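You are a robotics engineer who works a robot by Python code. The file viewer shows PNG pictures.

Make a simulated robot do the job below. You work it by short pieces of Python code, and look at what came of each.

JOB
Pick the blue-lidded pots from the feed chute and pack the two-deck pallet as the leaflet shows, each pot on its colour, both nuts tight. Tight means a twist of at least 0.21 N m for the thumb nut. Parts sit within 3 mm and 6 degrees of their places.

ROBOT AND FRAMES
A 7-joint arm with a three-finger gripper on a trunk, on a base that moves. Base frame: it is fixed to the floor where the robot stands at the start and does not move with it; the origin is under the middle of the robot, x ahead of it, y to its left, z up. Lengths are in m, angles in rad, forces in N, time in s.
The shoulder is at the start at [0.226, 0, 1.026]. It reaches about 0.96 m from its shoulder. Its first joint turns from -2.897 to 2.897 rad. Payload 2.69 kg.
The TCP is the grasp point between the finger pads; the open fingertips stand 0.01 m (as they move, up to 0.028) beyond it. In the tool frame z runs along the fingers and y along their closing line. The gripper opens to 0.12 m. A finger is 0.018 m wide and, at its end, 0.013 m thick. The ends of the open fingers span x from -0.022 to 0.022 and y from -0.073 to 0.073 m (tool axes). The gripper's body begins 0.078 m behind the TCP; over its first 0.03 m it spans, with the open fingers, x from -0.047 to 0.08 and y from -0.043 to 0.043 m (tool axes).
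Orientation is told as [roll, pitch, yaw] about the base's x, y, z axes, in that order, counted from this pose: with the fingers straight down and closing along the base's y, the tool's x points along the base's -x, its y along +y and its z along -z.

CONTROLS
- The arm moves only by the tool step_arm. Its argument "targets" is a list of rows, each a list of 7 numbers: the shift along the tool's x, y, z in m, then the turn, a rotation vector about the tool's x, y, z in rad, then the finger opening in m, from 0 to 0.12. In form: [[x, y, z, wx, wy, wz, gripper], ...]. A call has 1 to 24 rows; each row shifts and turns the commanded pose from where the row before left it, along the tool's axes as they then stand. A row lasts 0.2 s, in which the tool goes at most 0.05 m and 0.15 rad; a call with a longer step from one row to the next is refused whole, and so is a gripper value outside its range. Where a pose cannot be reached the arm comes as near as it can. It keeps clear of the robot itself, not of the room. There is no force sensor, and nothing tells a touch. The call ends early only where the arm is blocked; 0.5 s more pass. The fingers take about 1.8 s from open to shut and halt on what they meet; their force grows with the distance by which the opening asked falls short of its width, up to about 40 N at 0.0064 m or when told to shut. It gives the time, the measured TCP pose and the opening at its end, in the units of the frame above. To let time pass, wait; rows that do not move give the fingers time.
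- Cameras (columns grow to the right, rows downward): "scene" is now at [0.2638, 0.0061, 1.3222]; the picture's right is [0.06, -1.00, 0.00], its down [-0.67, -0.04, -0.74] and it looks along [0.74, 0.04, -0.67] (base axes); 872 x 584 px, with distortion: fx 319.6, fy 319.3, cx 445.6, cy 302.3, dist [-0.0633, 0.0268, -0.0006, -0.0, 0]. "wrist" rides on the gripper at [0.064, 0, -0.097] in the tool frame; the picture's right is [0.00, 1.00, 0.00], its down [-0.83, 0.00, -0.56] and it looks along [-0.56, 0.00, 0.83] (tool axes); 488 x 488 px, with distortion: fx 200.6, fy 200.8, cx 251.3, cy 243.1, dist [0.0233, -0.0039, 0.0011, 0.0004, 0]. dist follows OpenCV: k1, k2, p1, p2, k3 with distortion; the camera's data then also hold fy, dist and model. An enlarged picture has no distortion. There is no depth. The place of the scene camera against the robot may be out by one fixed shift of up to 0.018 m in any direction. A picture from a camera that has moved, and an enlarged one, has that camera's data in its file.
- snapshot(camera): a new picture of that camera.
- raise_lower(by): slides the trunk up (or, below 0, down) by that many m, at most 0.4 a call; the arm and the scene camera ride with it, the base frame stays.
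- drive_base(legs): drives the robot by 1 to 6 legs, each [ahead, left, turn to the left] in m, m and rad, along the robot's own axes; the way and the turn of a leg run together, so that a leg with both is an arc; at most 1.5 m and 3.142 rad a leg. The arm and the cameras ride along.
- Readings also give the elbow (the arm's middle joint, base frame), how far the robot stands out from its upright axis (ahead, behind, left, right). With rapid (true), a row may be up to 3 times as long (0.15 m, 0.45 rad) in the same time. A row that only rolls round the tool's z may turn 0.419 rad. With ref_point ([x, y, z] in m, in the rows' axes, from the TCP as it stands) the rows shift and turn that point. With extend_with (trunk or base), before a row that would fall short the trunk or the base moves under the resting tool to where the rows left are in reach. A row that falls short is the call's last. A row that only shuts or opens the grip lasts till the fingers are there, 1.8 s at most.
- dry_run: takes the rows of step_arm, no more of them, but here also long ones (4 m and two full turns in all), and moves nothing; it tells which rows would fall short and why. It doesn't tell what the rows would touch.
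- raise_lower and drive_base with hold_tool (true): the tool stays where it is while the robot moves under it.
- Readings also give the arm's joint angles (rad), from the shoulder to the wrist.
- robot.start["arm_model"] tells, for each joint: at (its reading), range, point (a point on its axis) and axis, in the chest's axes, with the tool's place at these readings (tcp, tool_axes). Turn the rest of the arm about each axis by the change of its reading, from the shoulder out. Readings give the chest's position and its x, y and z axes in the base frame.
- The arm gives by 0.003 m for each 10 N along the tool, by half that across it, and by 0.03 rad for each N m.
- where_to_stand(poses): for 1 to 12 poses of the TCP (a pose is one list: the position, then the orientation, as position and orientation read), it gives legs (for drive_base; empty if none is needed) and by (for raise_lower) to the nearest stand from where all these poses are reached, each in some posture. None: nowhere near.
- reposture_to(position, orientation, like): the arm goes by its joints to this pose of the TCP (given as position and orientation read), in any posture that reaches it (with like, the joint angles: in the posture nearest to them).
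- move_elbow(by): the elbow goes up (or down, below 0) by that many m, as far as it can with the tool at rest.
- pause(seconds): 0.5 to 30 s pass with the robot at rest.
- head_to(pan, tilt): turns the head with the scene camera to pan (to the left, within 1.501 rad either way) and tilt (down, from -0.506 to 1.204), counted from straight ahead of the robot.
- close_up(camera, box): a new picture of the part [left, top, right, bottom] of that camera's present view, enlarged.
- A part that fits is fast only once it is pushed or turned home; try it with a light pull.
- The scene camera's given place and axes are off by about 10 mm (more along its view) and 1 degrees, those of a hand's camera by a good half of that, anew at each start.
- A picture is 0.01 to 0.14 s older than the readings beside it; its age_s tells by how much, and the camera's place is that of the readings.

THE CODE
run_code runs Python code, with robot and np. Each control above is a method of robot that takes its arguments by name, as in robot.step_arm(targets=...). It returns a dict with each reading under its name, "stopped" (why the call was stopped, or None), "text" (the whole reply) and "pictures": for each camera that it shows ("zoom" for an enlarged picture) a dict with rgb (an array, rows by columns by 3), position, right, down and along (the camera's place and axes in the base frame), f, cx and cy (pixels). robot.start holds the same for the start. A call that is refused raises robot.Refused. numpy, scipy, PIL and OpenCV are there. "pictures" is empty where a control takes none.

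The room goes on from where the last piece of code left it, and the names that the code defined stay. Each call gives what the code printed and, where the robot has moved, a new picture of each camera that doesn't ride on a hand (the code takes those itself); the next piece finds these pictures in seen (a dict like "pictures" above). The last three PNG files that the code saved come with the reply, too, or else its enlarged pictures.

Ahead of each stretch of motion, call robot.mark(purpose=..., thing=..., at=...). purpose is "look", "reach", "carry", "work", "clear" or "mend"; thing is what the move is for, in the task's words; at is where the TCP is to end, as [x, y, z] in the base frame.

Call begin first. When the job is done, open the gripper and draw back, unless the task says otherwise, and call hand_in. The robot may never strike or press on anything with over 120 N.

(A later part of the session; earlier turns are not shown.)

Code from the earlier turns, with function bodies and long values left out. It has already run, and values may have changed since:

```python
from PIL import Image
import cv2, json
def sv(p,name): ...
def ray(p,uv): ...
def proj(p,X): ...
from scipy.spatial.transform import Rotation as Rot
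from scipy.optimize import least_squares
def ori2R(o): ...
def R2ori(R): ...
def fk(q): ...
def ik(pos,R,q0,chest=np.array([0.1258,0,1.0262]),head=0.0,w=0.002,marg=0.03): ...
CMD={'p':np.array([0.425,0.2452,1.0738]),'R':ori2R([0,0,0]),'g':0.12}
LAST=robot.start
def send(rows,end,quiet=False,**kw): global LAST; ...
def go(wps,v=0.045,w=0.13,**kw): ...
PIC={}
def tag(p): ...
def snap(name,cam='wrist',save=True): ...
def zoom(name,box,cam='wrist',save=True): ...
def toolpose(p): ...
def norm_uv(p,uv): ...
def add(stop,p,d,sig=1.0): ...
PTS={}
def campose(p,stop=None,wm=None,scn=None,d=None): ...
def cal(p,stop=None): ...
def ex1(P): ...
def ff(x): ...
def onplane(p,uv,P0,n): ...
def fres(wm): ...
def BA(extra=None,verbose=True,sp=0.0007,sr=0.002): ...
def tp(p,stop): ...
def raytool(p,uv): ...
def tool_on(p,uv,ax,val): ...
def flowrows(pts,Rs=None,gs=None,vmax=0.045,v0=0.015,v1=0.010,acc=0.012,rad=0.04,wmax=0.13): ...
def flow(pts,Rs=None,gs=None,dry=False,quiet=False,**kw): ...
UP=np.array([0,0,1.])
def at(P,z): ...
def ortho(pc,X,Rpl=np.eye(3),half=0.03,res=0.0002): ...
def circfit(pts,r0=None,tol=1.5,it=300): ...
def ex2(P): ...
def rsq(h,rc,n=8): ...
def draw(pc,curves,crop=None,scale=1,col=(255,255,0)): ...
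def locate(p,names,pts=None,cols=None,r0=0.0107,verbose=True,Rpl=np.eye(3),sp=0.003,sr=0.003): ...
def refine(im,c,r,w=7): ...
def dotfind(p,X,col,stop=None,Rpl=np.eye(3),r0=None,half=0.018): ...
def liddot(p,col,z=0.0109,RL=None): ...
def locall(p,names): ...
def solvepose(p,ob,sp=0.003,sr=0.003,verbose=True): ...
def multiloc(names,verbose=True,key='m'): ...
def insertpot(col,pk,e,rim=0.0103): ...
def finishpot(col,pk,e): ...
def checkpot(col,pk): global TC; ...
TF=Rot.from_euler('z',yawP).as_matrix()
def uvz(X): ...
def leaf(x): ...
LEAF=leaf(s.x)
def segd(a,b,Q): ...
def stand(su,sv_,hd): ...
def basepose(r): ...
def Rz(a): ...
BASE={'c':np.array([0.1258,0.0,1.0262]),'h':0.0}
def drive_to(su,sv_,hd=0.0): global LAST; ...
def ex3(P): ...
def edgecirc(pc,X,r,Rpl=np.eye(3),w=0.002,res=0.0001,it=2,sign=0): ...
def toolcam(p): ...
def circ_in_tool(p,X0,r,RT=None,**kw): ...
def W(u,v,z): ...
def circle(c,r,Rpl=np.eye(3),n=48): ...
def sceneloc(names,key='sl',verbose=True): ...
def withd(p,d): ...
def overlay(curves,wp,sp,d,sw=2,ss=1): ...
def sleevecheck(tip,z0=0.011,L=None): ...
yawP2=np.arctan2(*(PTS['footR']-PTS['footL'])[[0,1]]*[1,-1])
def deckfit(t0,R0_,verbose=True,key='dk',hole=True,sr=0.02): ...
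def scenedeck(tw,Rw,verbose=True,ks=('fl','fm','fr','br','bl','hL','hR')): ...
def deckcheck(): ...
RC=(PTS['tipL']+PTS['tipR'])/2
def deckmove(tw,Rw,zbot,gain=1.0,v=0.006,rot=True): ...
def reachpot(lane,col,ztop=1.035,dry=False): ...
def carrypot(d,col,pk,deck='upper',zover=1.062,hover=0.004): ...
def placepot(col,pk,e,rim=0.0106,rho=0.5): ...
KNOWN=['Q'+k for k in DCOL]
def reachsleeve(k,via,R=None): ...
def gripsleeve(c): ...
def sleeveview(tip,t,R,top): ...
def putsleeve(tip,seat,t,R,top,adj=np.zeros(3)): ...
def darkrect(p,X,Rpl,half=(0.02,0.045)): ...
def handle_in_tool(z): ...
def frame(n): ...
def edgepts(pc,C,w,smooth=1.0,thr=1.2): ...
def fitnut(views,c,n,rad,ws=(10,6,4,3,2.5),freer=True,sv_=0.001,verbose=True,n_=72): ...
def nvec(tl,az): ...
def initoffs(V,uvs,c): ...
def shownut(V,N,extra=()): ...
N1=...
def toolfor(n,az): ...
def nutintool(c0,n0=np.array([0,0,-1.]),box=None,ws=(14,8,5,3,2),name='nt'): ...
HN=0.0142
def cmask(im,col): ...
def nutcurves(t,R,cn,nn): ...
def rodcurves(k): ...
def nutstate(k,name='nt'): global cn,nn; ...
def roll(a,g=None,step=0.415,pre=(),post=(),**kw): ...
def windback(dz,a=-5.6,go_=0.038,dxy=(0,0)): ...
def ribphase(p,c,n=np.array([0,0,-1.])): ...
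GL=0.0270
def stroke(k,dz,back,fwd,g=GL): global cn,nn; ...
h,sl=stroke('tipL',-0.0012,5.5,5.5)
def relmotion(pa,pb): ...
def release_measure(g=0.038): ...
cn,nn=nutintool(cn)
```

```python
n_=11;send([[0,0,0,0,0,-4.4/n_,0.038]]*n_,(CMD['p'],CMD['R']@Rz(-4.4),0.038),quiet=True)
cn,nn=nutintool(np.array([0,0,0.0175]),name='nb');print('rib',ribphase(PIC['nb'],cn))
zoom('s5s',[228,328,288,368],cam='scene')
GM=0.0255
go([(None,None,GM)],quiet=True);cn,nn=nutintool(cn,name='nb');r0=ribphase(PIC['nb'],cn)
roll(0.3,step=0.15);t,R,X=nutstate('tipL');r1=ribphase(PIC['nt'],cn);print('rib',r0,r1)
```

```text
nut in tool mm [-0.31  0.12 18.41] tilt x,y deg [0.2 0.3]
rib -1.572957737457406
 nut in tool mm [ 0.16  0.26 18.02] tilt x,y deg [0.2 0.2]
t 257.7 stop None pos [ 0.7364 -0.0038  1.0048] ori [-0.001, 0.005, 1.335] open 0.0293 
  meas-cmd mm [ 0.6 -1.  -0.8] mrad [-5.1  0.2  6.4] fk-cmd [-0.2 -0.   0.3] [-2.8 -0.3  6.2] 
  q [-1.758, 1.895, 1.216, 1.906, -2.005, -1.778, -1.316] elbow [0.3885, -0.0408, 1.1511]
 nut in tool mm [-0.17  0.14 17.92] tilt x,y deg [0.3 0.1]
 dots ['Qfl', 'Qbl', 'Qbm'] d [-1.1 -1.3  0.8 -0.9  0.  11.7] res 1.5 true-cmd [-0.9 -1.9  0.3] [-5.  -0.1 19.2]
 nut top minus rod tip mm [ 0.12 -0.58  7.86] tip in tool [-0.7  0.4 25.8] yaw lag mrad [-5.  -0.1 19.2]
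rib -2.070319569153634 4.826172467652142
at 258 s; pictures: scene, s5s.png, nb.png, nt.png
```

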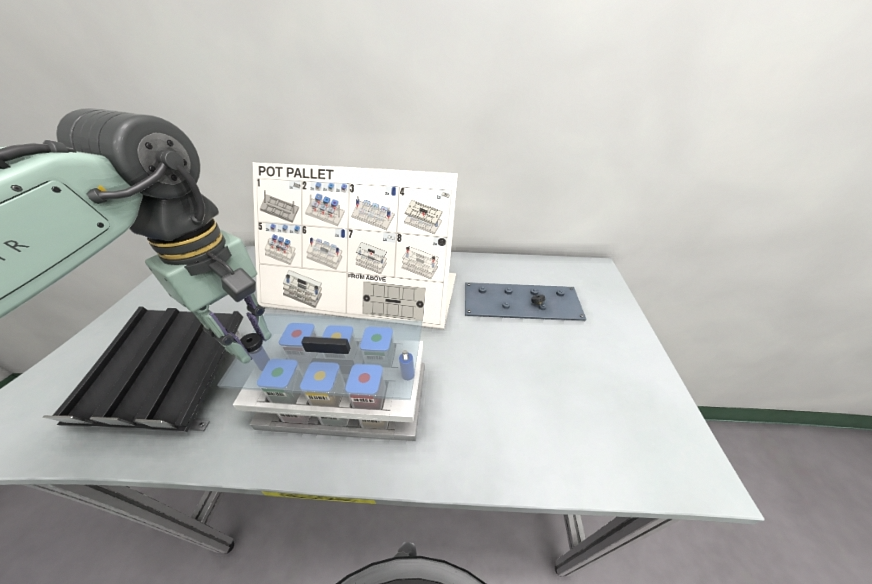

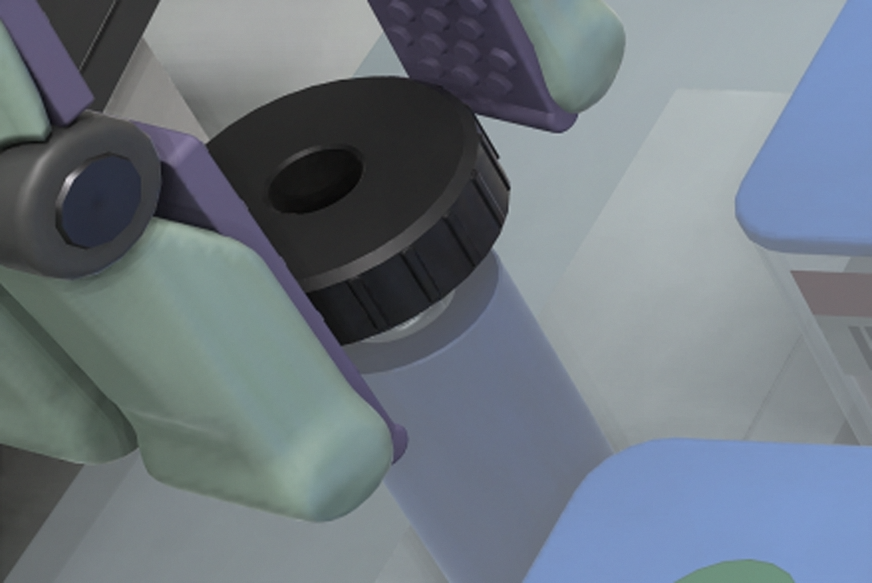

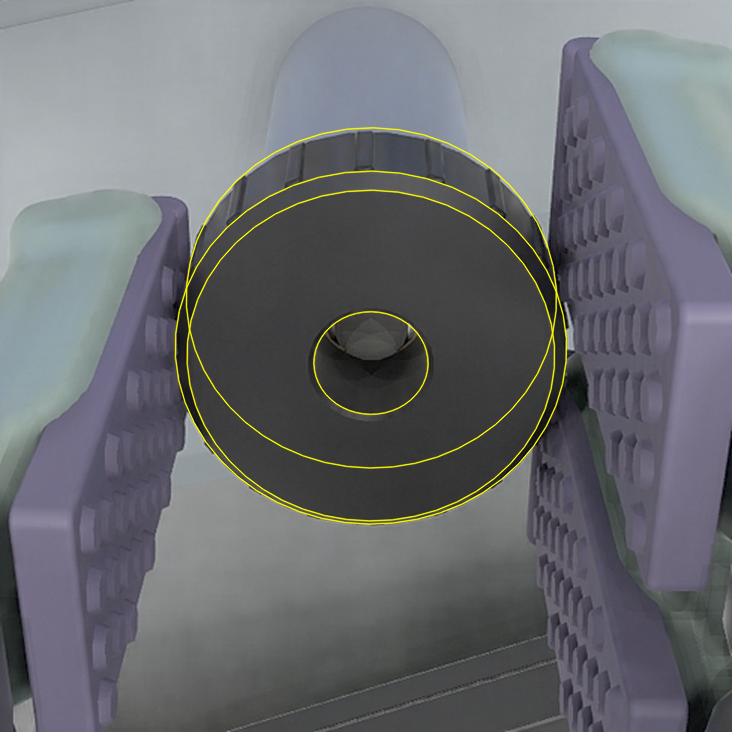

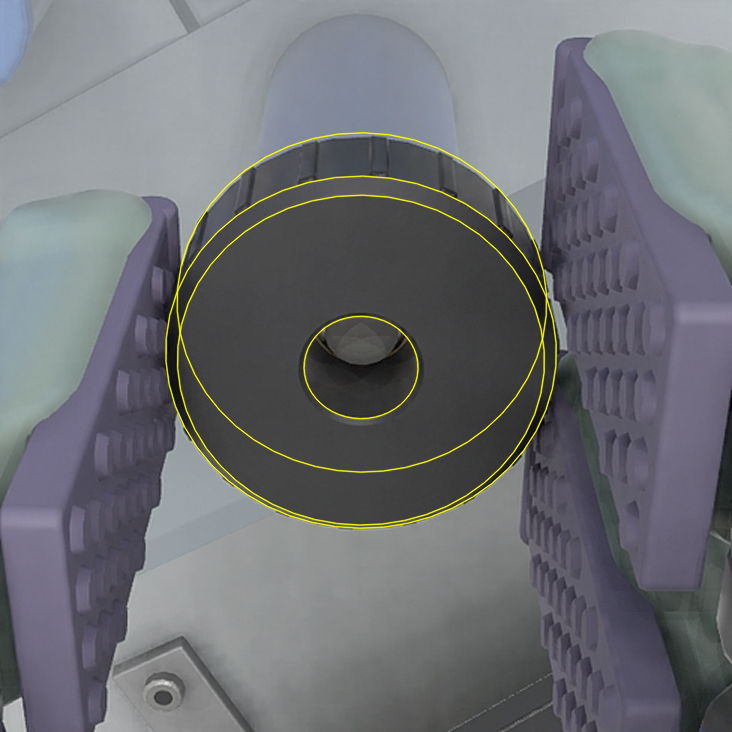

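```python
T1=release_measure()
t,R,X=nutstate('tipL');print('rib',ribphase(PIC['nt'],cn));sv(PIC['m'],'m.png')
```

```text
spring back mm [ 0.13  0.19 -0.1 ] mrad [  0.97  -1.06 -11.24] n 133 med px 0.097 q7 -1.316 -1.314 twist N m 0.375
 nut in tool mm [ 0.11  0.12 17.94] tilt x,y deg [0.3 0. ]
 dots ['Qfl', 'Qbl', 'Qbm'] d [-1.1 -1.3  0.9 -0.5 -0.   3.4] res 0.4 true-cmd [-1.  -1.7  0.4] [-3.6 -0.3  9.1]
 nut top minus rod tip mm [ 0.01 -0.65  7.93] tip in tool [-0.6  0.3 25.9] yaw lag mrad [-3.6 -0.3  9.1]
rib 3.874556784723624
at 258 s; pictures: scene, nt.png, m.png
```

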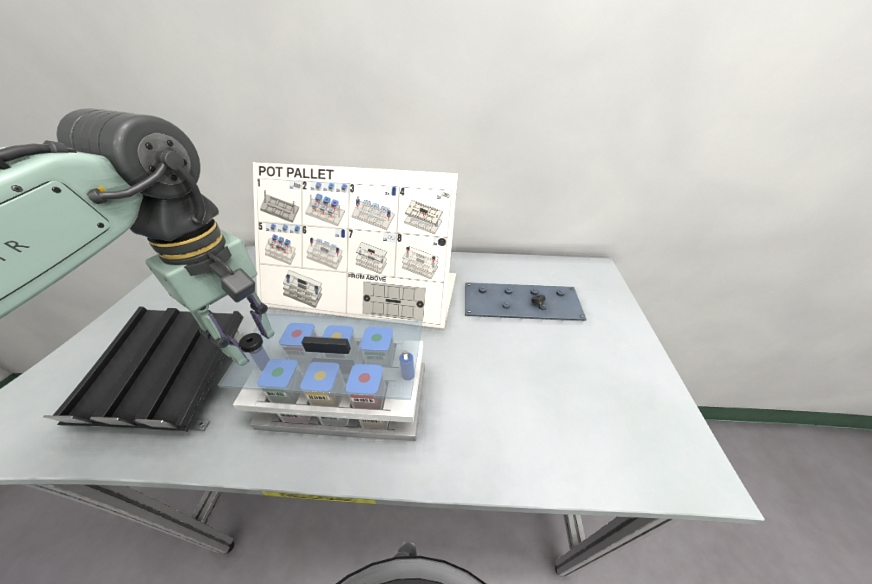

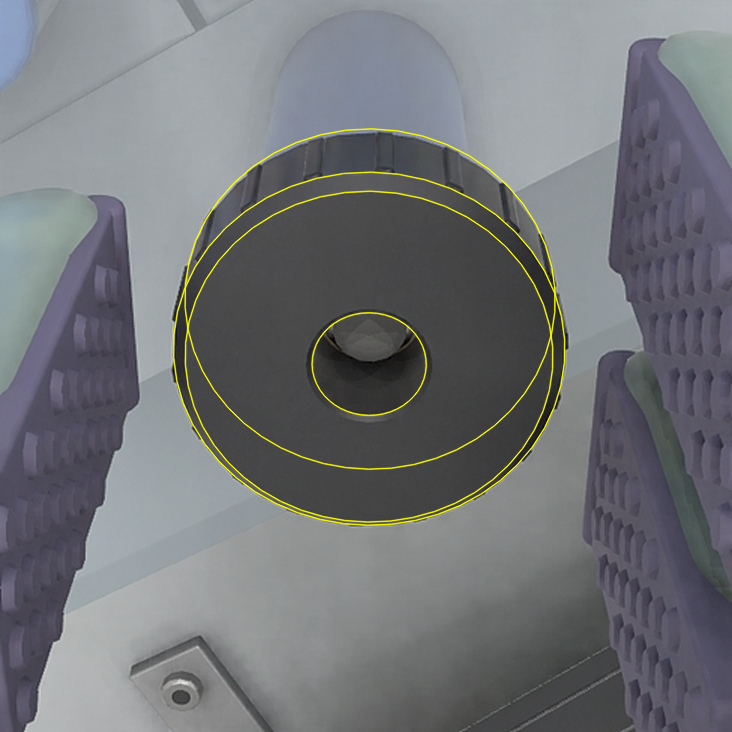

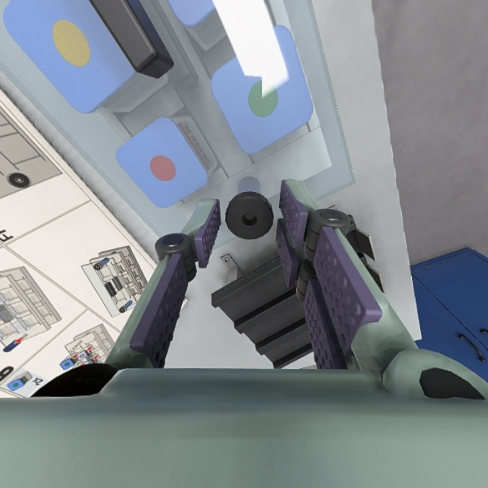

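```python
az1=np.radians(33.8);ch=BASE['c'];hb=BASE['h']
def segd2(a,b):
    A=a+(b-a)*np.linspace(0,1,40)[:,None];B=LEAF[1]+(LEAF[2]-LEAF[1])*np.linspace(0,1,60)[:,None];D=np.linalg.norm(A[:,None]-B[None],axis=2);i,j=np.unravel_index(D.argmin(),D.shape);return round(D.min(),3),round(i/39,2),round(j/59,2)
for tl in [12,15,18,20,24]:
    n=nvec(np.radians(tl),az1);R_=toolfor(n,az1)
    for dd in [0.0195,0.05]:
        out=[]
        for q0_ in [np.array([-0.3,1.72,1.5,1.1,-1.9,-1.8,-1.2]),np.array([-0.3,1.95,1.75,1.1,-2.1,-1.6,-1.2])]:
            q,e_,P=ik(N1[0]+n*dd,R_,q0_,ch,hb);out.append((round(e_,4),q[[3,5]].round(2).tolist(),round(P[3][2],3),segd2(P[3],P[5])))
        print(tl,dd,(P[5]@TF).round(3),out)
# how near it came while gripping the first sleeve
q=np.array([-0.62,1.803,1.52,1.47,-1.799,-1.642,-0.887]);P=fk(q)[2]@Rz(0.2589).T+np.array([0.4078,-0.3901,1.0262]);print(segd2(P[3],P[5]))
```

```text
12 0.0195 [ 1.009 -0.645  1.12 ] [(np.float64(0.0), [1.13, -1.71], np.float64(1.078), (np.float64(0.118), np.float64(0.67), np.float64(0.19))), (np.float64(0.0), [1.13, -1.56], np.float64(1.127), (np.float64(0.126), np.float64(0.72), np.float64(0.12)))]
12 0.05 [ 1.014 -0.642  1.15 ] [(np.float64(0.0), [1.07, -1.76], np.float64(1.093), (np.float64(0.124), np.float64(0.72), np.float64(0.07))), (np.float64(0.0), [1.07, -1.61], np.float64(1.138), (np.float64(0.131), np.float64(0.77), np.float64(0.02)))]
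15 0.0195 [ 1.02  -0.638  1.117] [(np.float64(0.0), [1.08, -1.73], np.float64(1.073), (np.float64(0.109), np.float64(0.67), np.float64(0.19))), (np.float64(0.0), [1.08, -1.59], np.float64(1.12), (np.float64(0.116), np.float64(0.72), np.float64(0.12)))]
15 0.05 [ 1.026 -0.634  1.146] [(np.float64(0.0), [1.01, -1.78], np.float64(1.088), (np.float64(0.114), np.float64(0.72), np.float64(0.07))), (np.float64(0.0), [1.01, -1.65], np.float64(1.13), (np.float64(0.12), np.float64(0.77), np.float64(0.0)))]
18 0.0195 [ 1.03  -0.631  1.113] [(np.float64(0.0), [1.02, -1.76], np.float64(1.069), (np.float64(0.101), np.float64(0.69), np.float64(0.17))), (np.float64(0.0), [1.02, -1.63], np.float64(1.112), (np.float64(0.107), np.float64(0.72), np.float64(0.12)))]
18 0.05 [ 1.038 -0.626  1.142] [(np.float64(0.0), [0.95, -1.81], np.float64(1.083), (np.float64(0.104), np.float64(0.72), np.float64(0.07))), (np.float64(0.0), [0.95, -1.69], np.float64(1.122), (np.float64(0.109), np.float64(0.77), np.float64(0.0)))]
20 0.0195 [ 1.037 -0.626  1.11 ] [(np.float64(0.0), [0.99, -1.77], np.float64(1.065), (np.float64(0.095), np.float64(0.69), np.float64(0.17))), (np.float64(0.0), [0.99, -1.65], np.float64(1.107), (np.float64(0.101), np.float64(0.72), np.float64(0.12)))]
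20 0.05 [ 1.046 -0.62   1.139] [(np.float64(0.0), [0.9, -1.83], np.float64(1.08), (np.float64(0.098), np.float64(0.72), np.float64(0.07))), (np.float64(0.0), [0.9, -1.72], np.float64(1.116), (np.float64(0.102), np.float64(0.74), np.float64(0.02)))]
24 0.0195 [ 1.051 -0.617  1.104] [(np.float64(0.0), [0.91, -1.81], np.float64(1.059), (np.float64(0.085), np.float64(0.67), np.float64(0.19))), (np.float64(0.0), [0.91, -1.7], np.float64(1.096), (np.float64(0.089), np.float64(0.72), np.float64(0.12)))]
24 0.05 [ 1.061 -0.61   1.132] [(np.float64(0.0), [0.8, -1.87], np.float64(1.074), (np.float64(0.087), np.float64(0.72), np.float64(0.07))), (np.float64(0.0), [0.8, -1.78], np.float64(1.104), (np.float64(0.09), np.float64(0.74), np.float64(0.03)))]
(np.float64(0.116), np.float64(0.97), np.float64(0.03))
at 258 s; pictures: none, as the robot has not moved
```

```python
nt_=nvec(np.radians(18),az1);RN1=toolfor(nt_,az1);c1,n1=N1[0],N1[1]
robot.mark(purpose='reach',thing='second thumb nut on the parts tray',at=(c1+nt_*0.019).tolist())
off=np.array([-0.0003,0.0012,0.0])+RN1@np.array([-0.001,0,0])
pts=[at(CMD['p'],1.048),W(0.82,-0.58,1.045),c1+nt_*0.085-off,c1+nt_*0.041-off];Rs=[None,toolfor(nvec(np.radians(3),az1),az1),RN1,None];gs=[None,0.04,None,None];kw=dict(rad=[0.02,0.08,0.03],v0=0.012,v1=0.008,wmax=0.145)
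flow(pts,Rs,gs,dry=True,**kw);flow(pts,Rs,gs,**kw)
t,R=toolpose(snap('r1'));print(R.T@(c1-t),R.T@n1)
cn,nn=nutintool(R.T@(c1-t),R.T@n1)
q=np.array(LAST['joint angles']);P=fk(q)[2]@Rz(hb).T+ch;print(segd2(P[3],P[5]),P[3]@TF)
```

```text
17 every row is in reach
t 262.3 stop None pos [ 1.1196 -0.3799  0.9102] ori [-0.004, 0.314, 0.869] open 0.0396 
  meas-cmd mm [-0.4 -1.   0.1] mrad [-2.3 -3.   4.6] fk-cmd [0.6 0.9 0.3] [ 0.3 -3.   4.1] 
  q [-0.274, 1.777, 1.606, 0.97, -2.066, -1.735, -1.337] elbow [0.8283, -0.2085, 1.0972]
[-0.0016  0.0011  0.0407] [-0.2202 -0.0049 -0.9754]
 nut in tool mm [-1.57  1.4  41.89] tilt x,y deg [-15.4  -0. ]
(np.float64(0.107), np.float64(0.72), np.float64(0.07)) [ 0.74   -0.4224  1.0987]
at 262 s; pictures: scene, r1.png, nt.png
```

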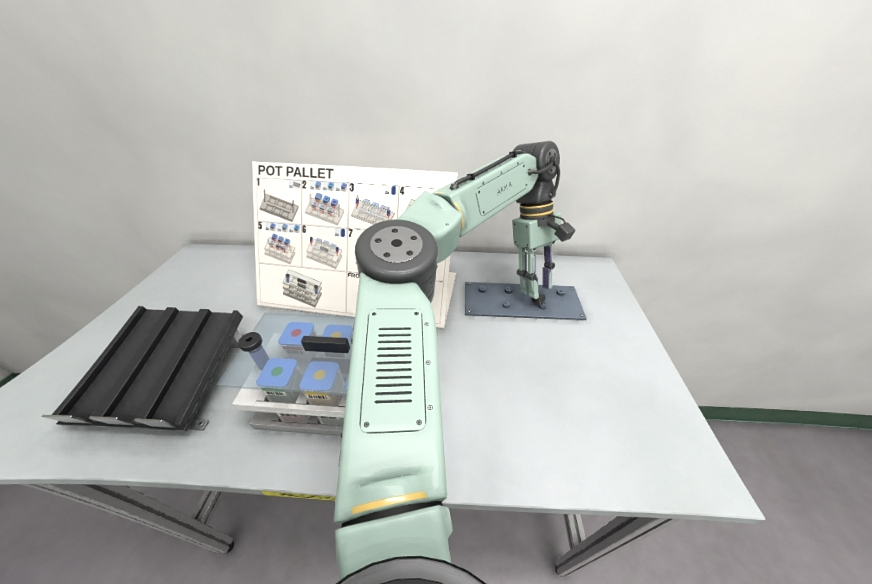

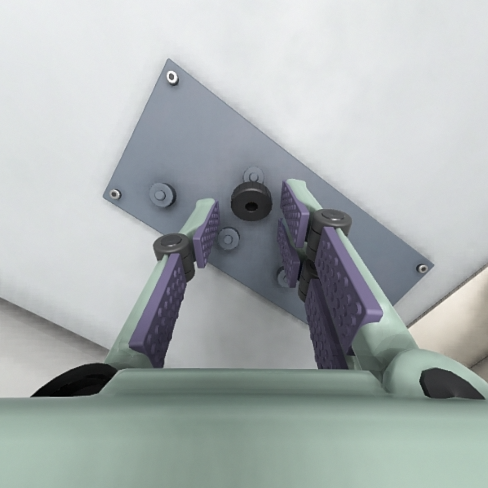

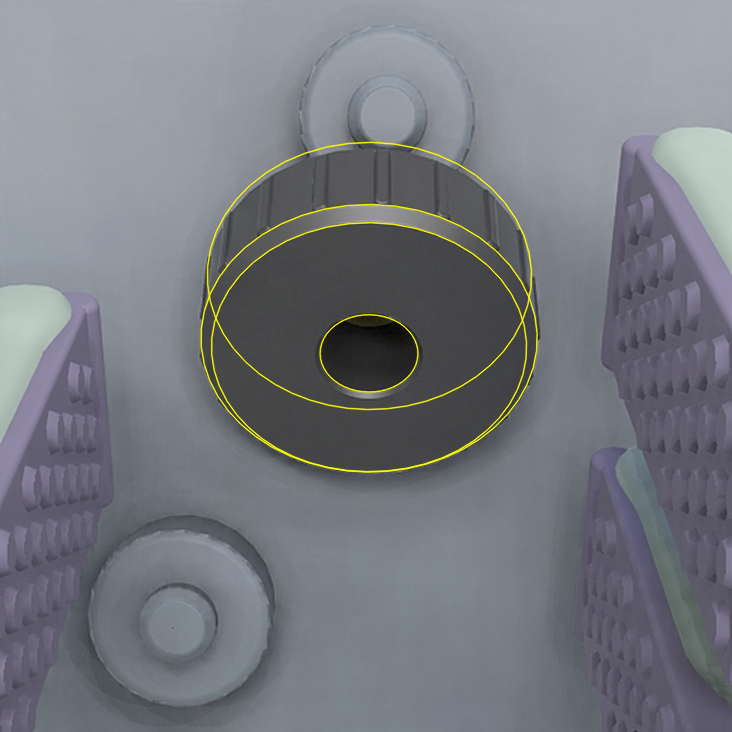

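```python
RINGS=[(0.01394,0.0),(0.01494,0.0011),(0.0150,0.0102),(0.00434,0.0003)]
def fitnut2(pc,c,n,ws=(12,7,4,3,2),n_=120):
    for w in ws:
        F=frame(n);a=np.linspace(0,2*np.pi,n_,endpoint=False);rad=np.cos(a)[:,None]*F[:,0]+np.sin(a)[:,None]*F[:,1]
        v=pc['position']-c;v/=np.linalg.norm(v);vh=v-n*(v@n);vh/=np.linalg.norm(vh);ca=rad@vh
        vis=((rad+n)/np.sqrt(2))@v   # the chamfer faces the camera
        masks=[(vis>0.25)|(vis<-0.02),(ca>0.5)|((ca<-0.1)&(vis>0.25)),ca>0.6,ca>0.0]
        E=[]
        for (r,d),m in zip(RINGS,masks):
            e=edgepts(pc,circle(c-n*d,r,F,n_),w);E.append(e[m[e[:,0].astype(int)]] if len(e) else e)
        def unpack(x):
            nn=n+F[:,0]*x[3]+F[:,1]*x[4];nn/=np.linalg.norm(nn);return c+x[:3],nn,Rot.from_rotvec(np.cross(n,nn)).as_matrix()@F
        def f(x):
            cc,nn,Rr=unpack(x);res=[]
            for (r,d),e,wt in zip(RINGS,E,[1,1,1,0.4]):
                if len(e): res.append(wt*((proj(pc,circle(cc-nn*d,r,Rr,n_)[e[:,0].astype(int)])-e[:,1:3])*e[:,3:5]).sum(1))
            return np.concatenate(res)
        s=least_squares(f,np.zeros(5),x_scale=[1e-3]*3+[0.05]*2,loss='cauchy',f_scale=max(0.7,w/4),max_nfev=30);c,n,_=unpack(s.x)
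    return c,n,np.median(np.abs(s.fun))
def nutintool2(c0,n0,name='nt',p=None,ws=(12,7,4,3,2)):
    if p is None:
        uv=proj(toolcam(PIC['m']),c0)[0];p=zoom(name,[uv[0]-45,uv[1]-45,uv[0]+45,uv[1]+45],save=False)
    tc=toolcam(p);c,n,m=fitnut2(tc,np.array(c0,float),np.array(n0,float),ws)
    print(' nut in tool mm',(c*1e3).round(2),'tilt x,y deg',np.degrees(np.arcsin(n[:2])).round(1),'med',m.round(2))
    q=dict(tc);q['rgb']=(255*(p['rgb']/255.)**0.7).astype(np.uint8);F=frame(n)
    Image.fromarray(draw(q,[circle(c-n*d,r,F) for r,d in RINGS],scale=1.5)).save(name+'.png');return c,n
nutintool2([0.0001,0.0001,0.018],[0,0,-1.],'ref',PIC['nb'])
cn,nn=nutintool2(cn-np.array([-0.0004,0,0.0008]),R.T@n1,'nt',PIC['nt'])
```

```text
nut in tool mm [-0.15  0.26 18.58] tilt x,y deg [1.3 0.3] med 0.4
 nut in tool mm [-2.26  1.41 42.98] tilt x,y deg [-13.   -0.2] med 0.4
at 262 s; pictures: ref.png, nt.png
```

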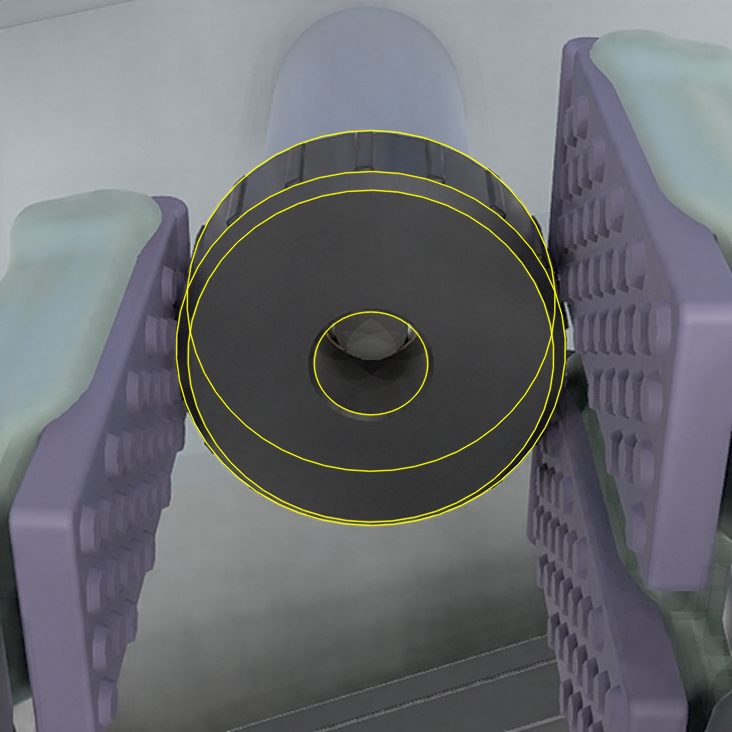

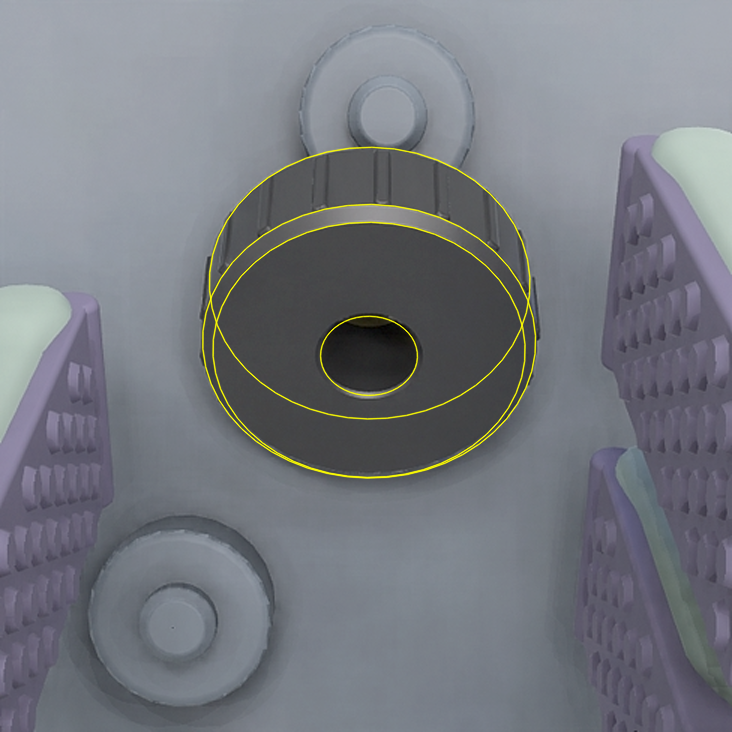

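```python
RINGS[2]=(0.0150,0.00975)
nutintool2([0.0001,0.0001,0.018],[0,0,-1.],'ref',PIC['nb'])
cn,nn=nutintool2(cn,nn,'nt',PIC['nt'])
cuse=0.7*cn+0.3*np.array([-0.0016,0.0014,0.0407])
R1=CMD['R']@Rot.from_euler('y',np.radians(2)).as_matrix();print(R1.T@CMD['R']@nn)
Xn=CMD['p']+CMD['R']@cuse;p1=Xn-R1@np.array([-0.001,0.0002,0.0200])
go([(p1-R1[:,2]*0.011,R1,None,0.007),(p1,None,None,0.0045)])
cn,nn=nutintool2(np.array([-0.001,0,0.020]),Rot.from_euler('y',np.radians(-2)).as_matrix()@nn,ws=(22,14,8,4,3,2))
zoom('r2s',[510,275,570,315],cam='scene')
```

```text
nut in tool mm [-0.03  0.26 18.36] tilt x,y deg [0.8 0.3] med 0.29
 nut in tool mm [-2.    1.4  42.62] tilt x,y deg [-14.1  -0.2] med 0.36
[-0.2094 -0.0036 -0.9778]
t 263.6 stop None pos [ 1.1163 -0.3818  0.8905] ori [-0.004, 0.348, 0.867] open 0.0396 
  meas-cmd mm [0.6 0.3 1.8] mrad [-1.6 -3.6  2.8] fk-cmd [1.7 0.8 1.1] [-1.3 -1.3  3.3] 
  q [-0.279, 1.735, 1.602, 0.977, -2.065, -1.724, -1.335] elbow [0.8278, -0.2036, 1.0831]
 nut in tool mm [ 0.06  0.6  22.01] tilt x,y deg [-12.1  -0.1] med 0.28
at 264 s; pictures: scene, ref.png, nt.png, r2s.png
```

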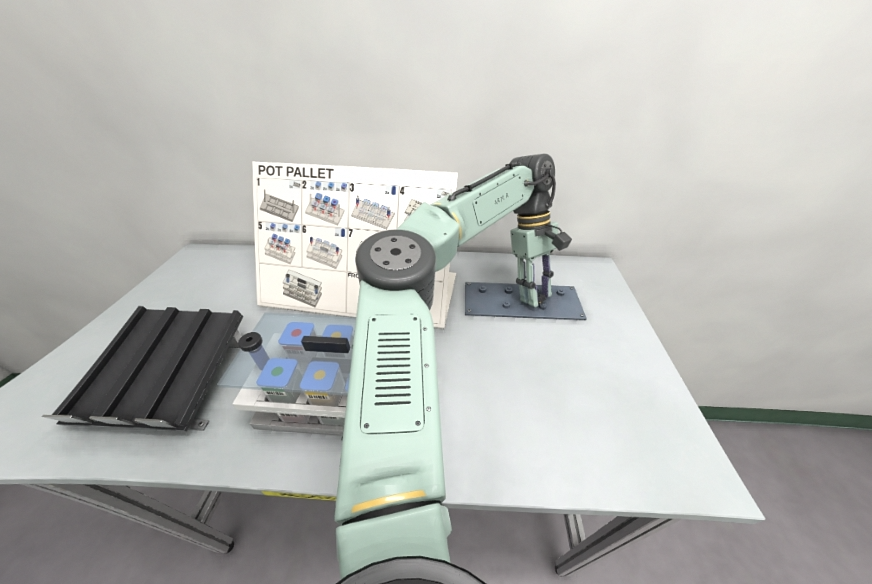

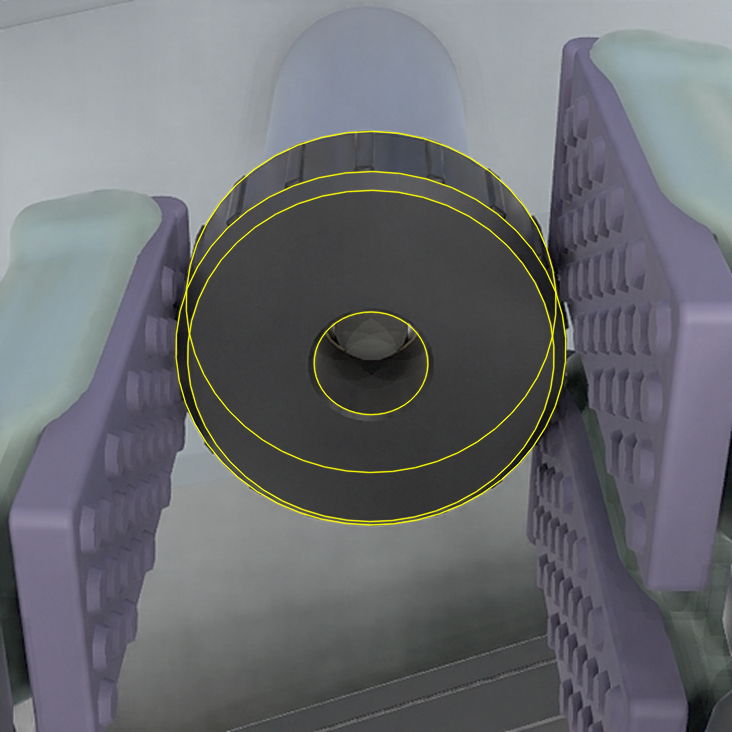

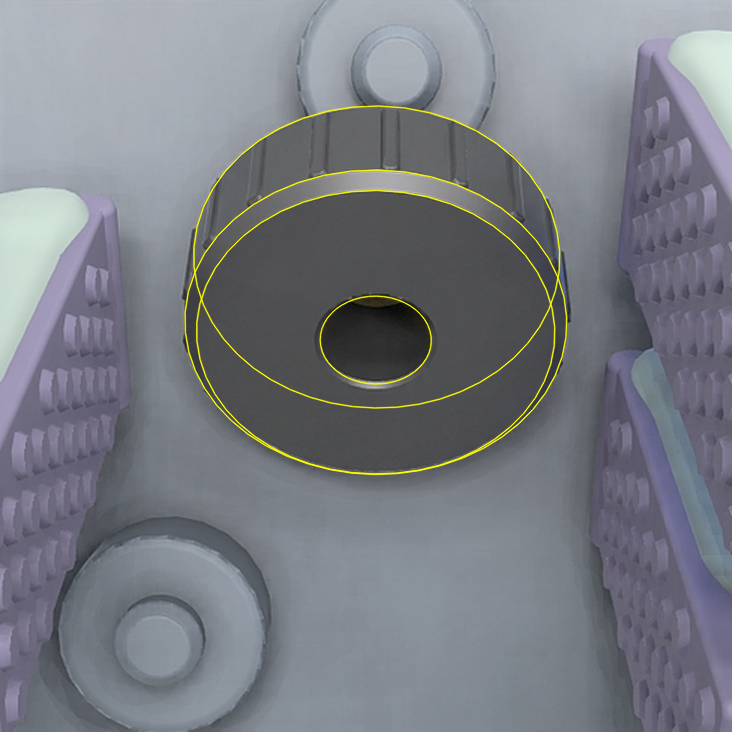

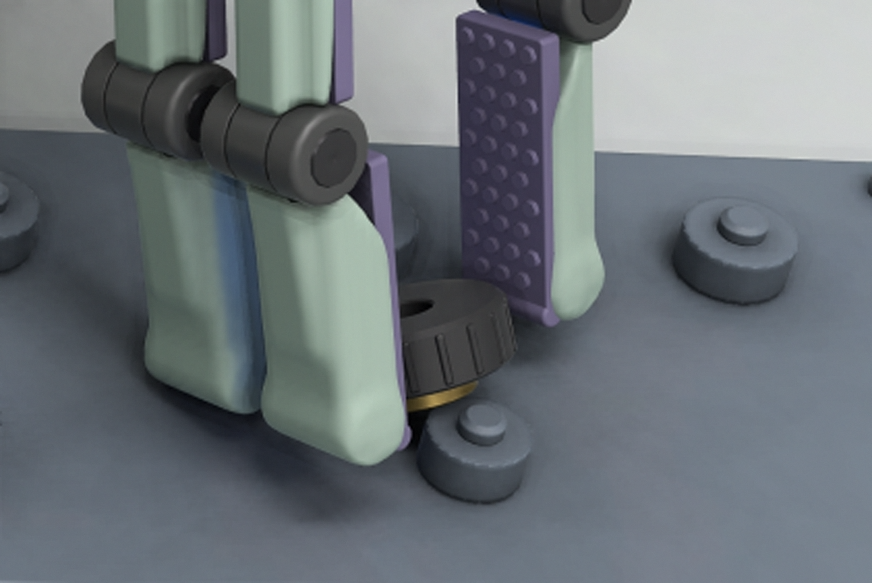

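```python
go([(CMD['p']+CMD['R']@np.array([0.0009,0.0003,0.0018]),None,0.035),(None,None,0.0255)])
cn,nn=nutintool2(np.array([-0.0008,0.0002,0.0203]),nn,ws=(22,14,8,4,3,2))
```

```text
t 264.3 stop None pos [ 1.1149 -0.3803  0.8898] ori [0.003, 0.345, 0.868] open 0.0297 
  meas-cmd mm [0.4 2.7 2.5] mrad [ 4.9 -0.5  1.4] fk-cmd [0.8 3.6 2.7] [ 6.  -2.6  3.9] 
  q [-0.286, 1.737, 1.602, 0.991, -2.061, -1.723, -1.342] elbow [0.8282, -0.1991, 1.0807]
 nut in tool mm [-0.97  0.09 21.31] tilt x,y deg [-11.   -0.4] med 0.33
at 264 s; pictures: scene, nt.png
```

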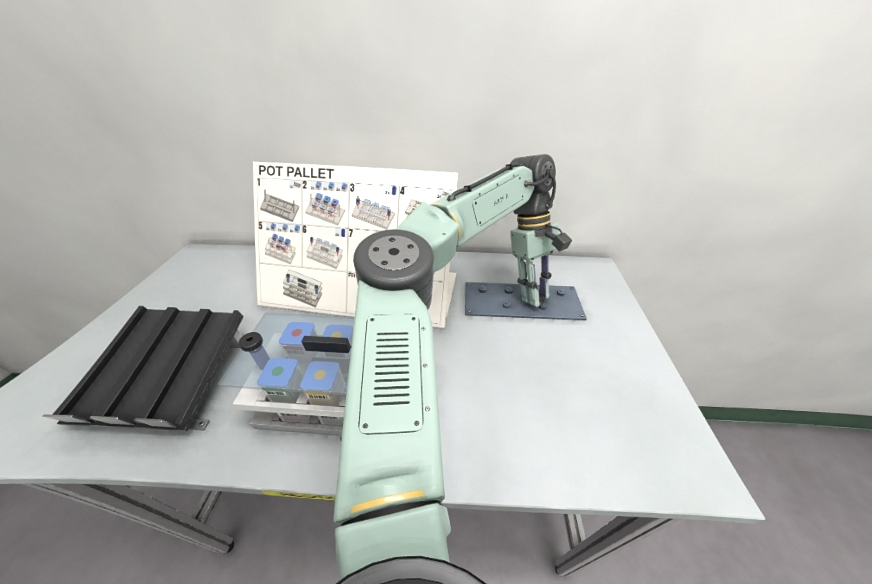

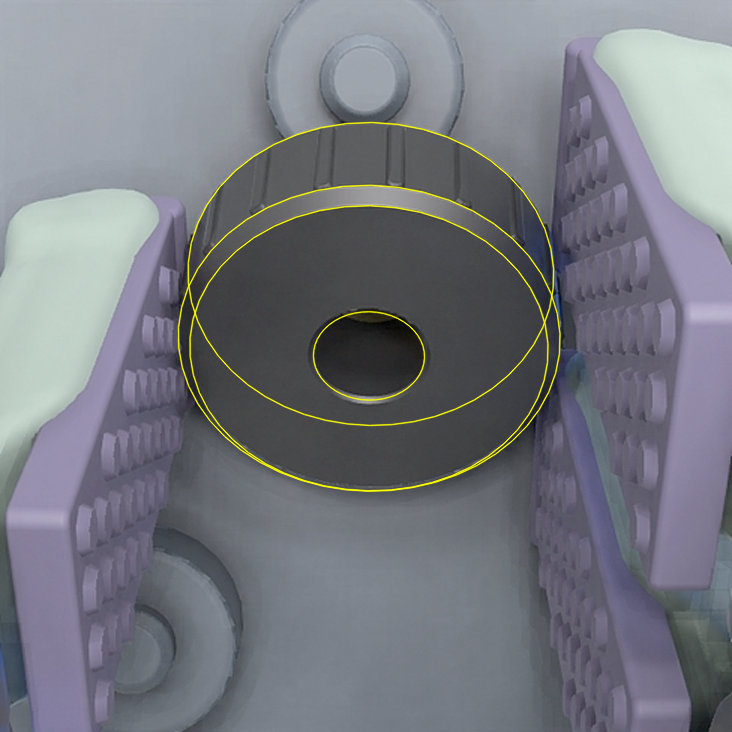

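```python
def debias(n):
    n=n+np.array([-np.radians(0.55),0,0]);return n/np.linalg.norm(n)
def level(psi,n):
    Rb=ori2R([0,0,psi]);v=Rb@n;ax=np.cross(v,UP);return Rot.from_rotvec(ax/np.linalg.norm(ax)*np.arcsin(np.linalg.norm(ax))).as_matrix()@Rb
nh=debias(nn);Rs0=level(yawP2+1.62,nh);print(Rs0@nh,R2ori(Rs0))
bot=cn-nh*HN
tg=PTS['tipR']+[0,0,0.007]-Rs0@bot-np.array([0.0,-0.0005,0.0007])
p0=CMD['p'].copy()
pts=[p0+[-0.004,0,0.045],W(0.84,-0.60,1.035),at(tg,1.045),tg];Rs=[None,toolfor(nvec(np.radians(4),az1),az1+0.3),Rs0,None];kw=dict(rad=[0.025,0.06,0.012],v0=0.005,v1=0.005,acc=0.008,wmax=0.145)
tr=flow(pts,Rs,dry=True,**kw)
def absrows(poses,g,start=None):
    p,R=(CMD['p'],CMD['R']) if start is None else start;rows=[]
    for p1,R1 in poses:
        rows.append([float(a) for a in [*(R.T@(p1-p)),*Rot.from_matrix(R.T@R1).as_rotvec(),g]]);p,R=p1,R1
    return rows
def cone(p,R,piv,a,n,dz=0.0):
    X=p+R@piv;return [(X+[0,0,dz*(i+1)/n]-Rz(-a*(i+1)/n)@R@piv,Rz(-a*(i+1)/n)@R) for i in range(n)]
poses=[(a[0],a[1]) for a in tr[2::3]]+[(tg-[0,0,0.01],Rs0)];k=len(poses);poses+=cone(tg-[0,0,0.01],Rs0,bot,5.4,24-k)
print(k,robot.dry_run(targets=absrows(poses,0.0255))['text'])
q=np.array([-1.35,1.84,1.03,2.2,-2.13,-1.81,-2.6])
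for p_,R_ in poses[k-1::2]:
    q,e_,P=ik(p_,R_,q,ch,hb);print(round(e_,4),q.round(2),(P[3]@TF).round(3))
```

```text
[0. 0. 1.] [-0.0063 -0.2022  1.8993]
15 every row is in reach
6 every row is in reach
0.0 [-1.28  1.97  1.08  2.22 -2.09 -1.86 -2.68] [ 0.514 -0.18   1.183]
0.0 [-1.28  1.83  0.98  2.3  -2.   -1.92 -2.15] [ 0.519 -0.163  1.138]
0.0 [-1.27  1.67  0.88  2.34 -1.94 -1.97 -1.57] [ 0.524 -0.151  1.084]
0.0 [-1.28  1.56  0.82  2.34 -1.95 -1.98 -0.95] [ 0.519 -0.145  1.046]
0.0 [-1.29  1.5   0.82  2.28 -2.   -1.98 -0.31] [ 0.518 -0.144  1.025]
0.0 [-1.28  1.51  0.86  2.2  -2.07 -1.98  0.31] [ 0.52  -0.145  1.028]
0.0 [-1.27  1.59  0.94  2.12 -2.14 -1.98  0.93] [ 0.525 -0.148  1.053]
0.0 [-1.25  1.7   1.03  2.07 -2.19 -1.98  1.55] [ 0.533 -0.156  1.091]
0.0 [-1.22  1.81  1.1   2.06 -2.19 -1.98  2.15] [ 0.539 -0.168  1.126]
0.0 [-1.2   1.87  1.11  2.11 -2.15 -1.98  2.72] [ 0.543 -0.177  1.147]
at 264 s; pictures: scene
```

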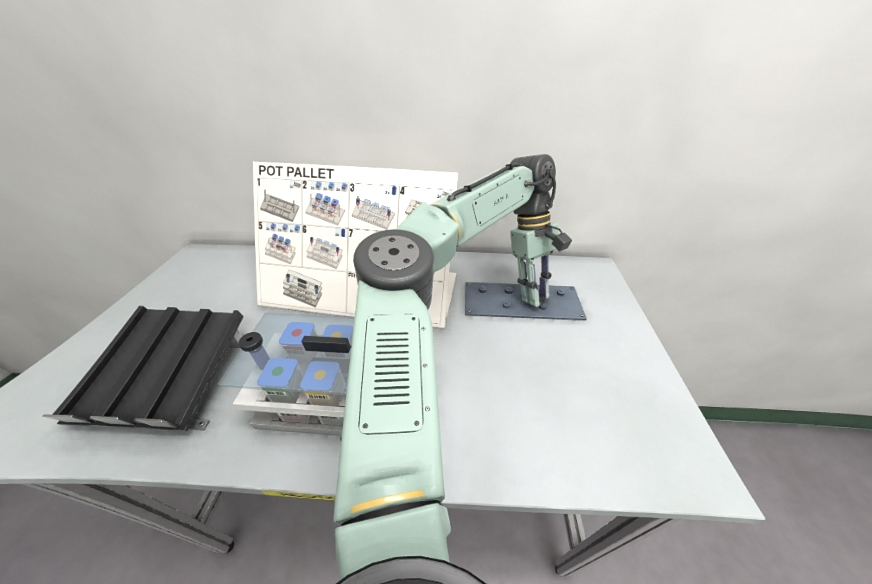

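```python
robot.mark(purpose='carry',thing='second thumb nut onto the right rod',at=(tg-[0,0,0.008]).tolist())
flow(pts,Rs,**kw)
cn,nn=nutintool2(cn,nn)
t,R=multiloc(KNOWN);dW=PIC['m']['d'].copy();nh=debias(nn);bot=cn-nh*HN
print('nut axis',R@nh,'tip minus nut bottom',(PTS['tipR']-(t+R@bot))*1e3)
sceneloc(KNOWN);zoom('s1w',[190,130,310,250],save=False);zoom('s1s',[372,318,447,383],cam='scene',save=False)
overlay(nutcurves(t,R,cn,nh)+rodcurves('tipR'),PIC['s1w'],PIC['s1s'],dW,sw=1.6)
```

```text
t 267.8 stop None pos [ 0.7974 -0.2245  1.0199] ori [-0.011, -0.201, 1.903] open 0.0297 
  meas-cmd mm [-0.5 -0.5 -1.3] mrad [ 0.3 -4.8  2.8] fk-cmd [-0.   0.3 -1. ] [-0.7 -3.   3.8] 
  q [-1.306, 2.021, 1.073, 2.201, -2.122, -1.836, -2.655] elbow [0.5377, -0.0443, 1.1948]
 nut in tool mm [-1.01  0.06 21.68] tilt x,y deg [-11.2  -0.8] med 0.31
 dots ['Qfl', 'Qfm', 'Qbl', 'Qbm'] d [-0.2 -1.6  0.9  1.1 -0.9  4. ] res 0.8 true-cmd [-0.1 -1.9 -0.2] [ 0.8 -4.1  8.9]
nut axis [0.0024 0.0051 1.    ] tip minus nut bottom [ 0.0827  1.3176 -5.7255]
 scene dots ['Qfl', 'Qfm', 'Qfr', 'Qbl', 'Qbm', 'Qbr'] [-0.8 -2.3  0.3  0.1 -0.3  2.7] 2.1
at 268 s; pictures: scene, nt.png, o1.png, o2.png
```

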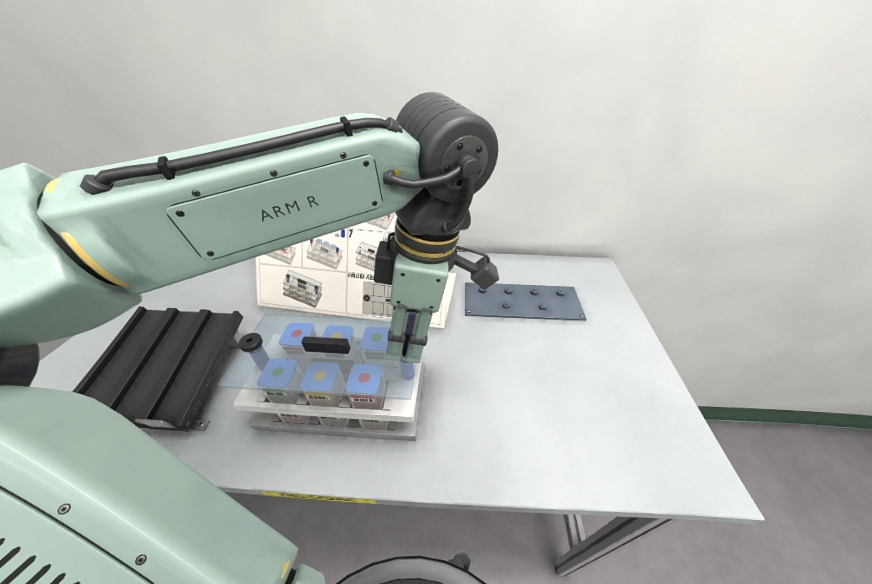

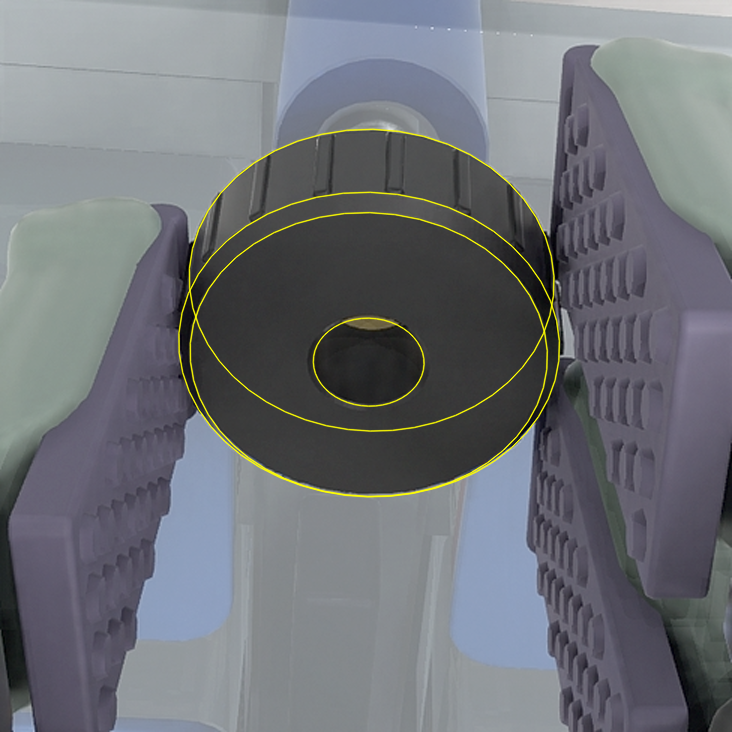

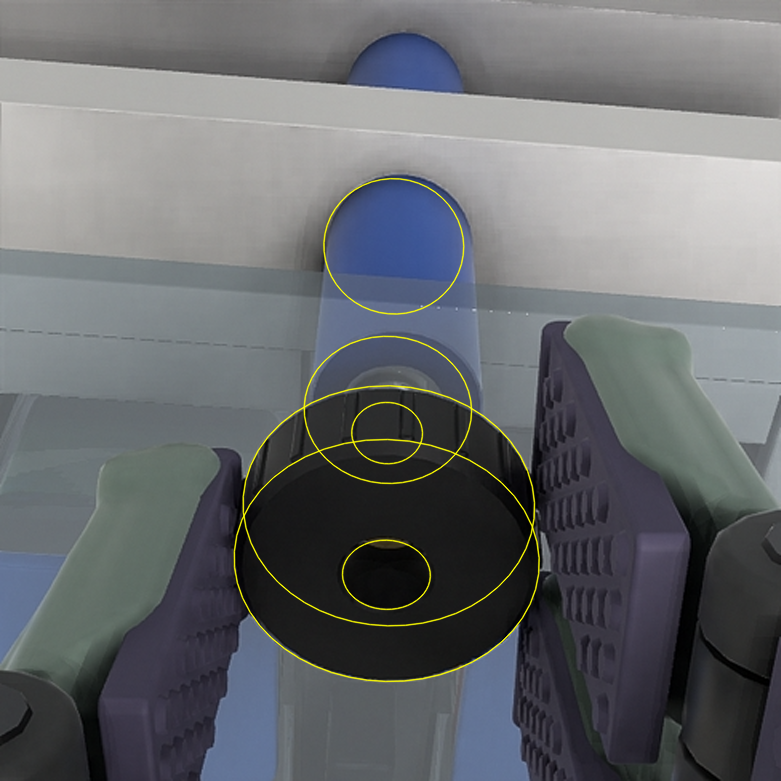

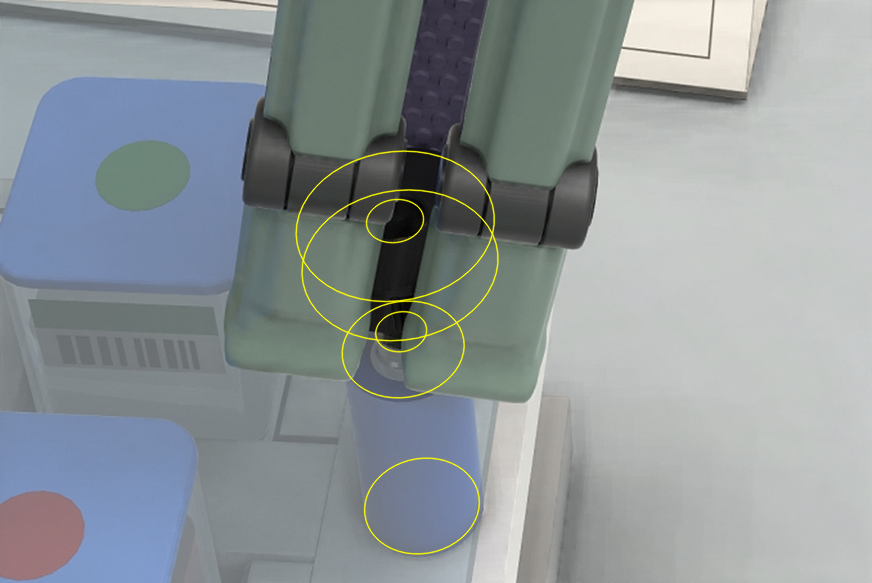

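```python
cn,nn=nutintool2(cn,nn)
t,R=multiloc(KNOWN)
nh=debias(nn);bot=cn-nh*HN
print('tip - bottom',((PTS['tipR']-(t+R@bot))*1e3).round(2),'axis',(R@nh).round(4))
print(t,CMD['p'])
wz=zoom('w1',[190,150,320,280]);hz=zoom('h1',[372,318,447,383],'scene')
```

```text
nut in tool mm [-1.    0.06 21.65] tilt x,y deg [-11.2  -0.8] med 0.38
 dots ['Qfl', 'Qfm', 'Qbl', 'Qbm'] d [-0.2 -1.6  0.9  1.1 -0.9  4. ] res 0.8 true-cmd [-0.1 -1.9 -0.2] [ 0.9 -4.1  8.9]
tip - bottom [ 0.08  1.32 -5.75] axis [0.0023 0.0045 1.    ]
[ 0.7978 -0.2259  1.021 ] [ 0.7979 -0.224   1.0212]
at 268 s; pictures: nt.png, w1.png, h1.png
```

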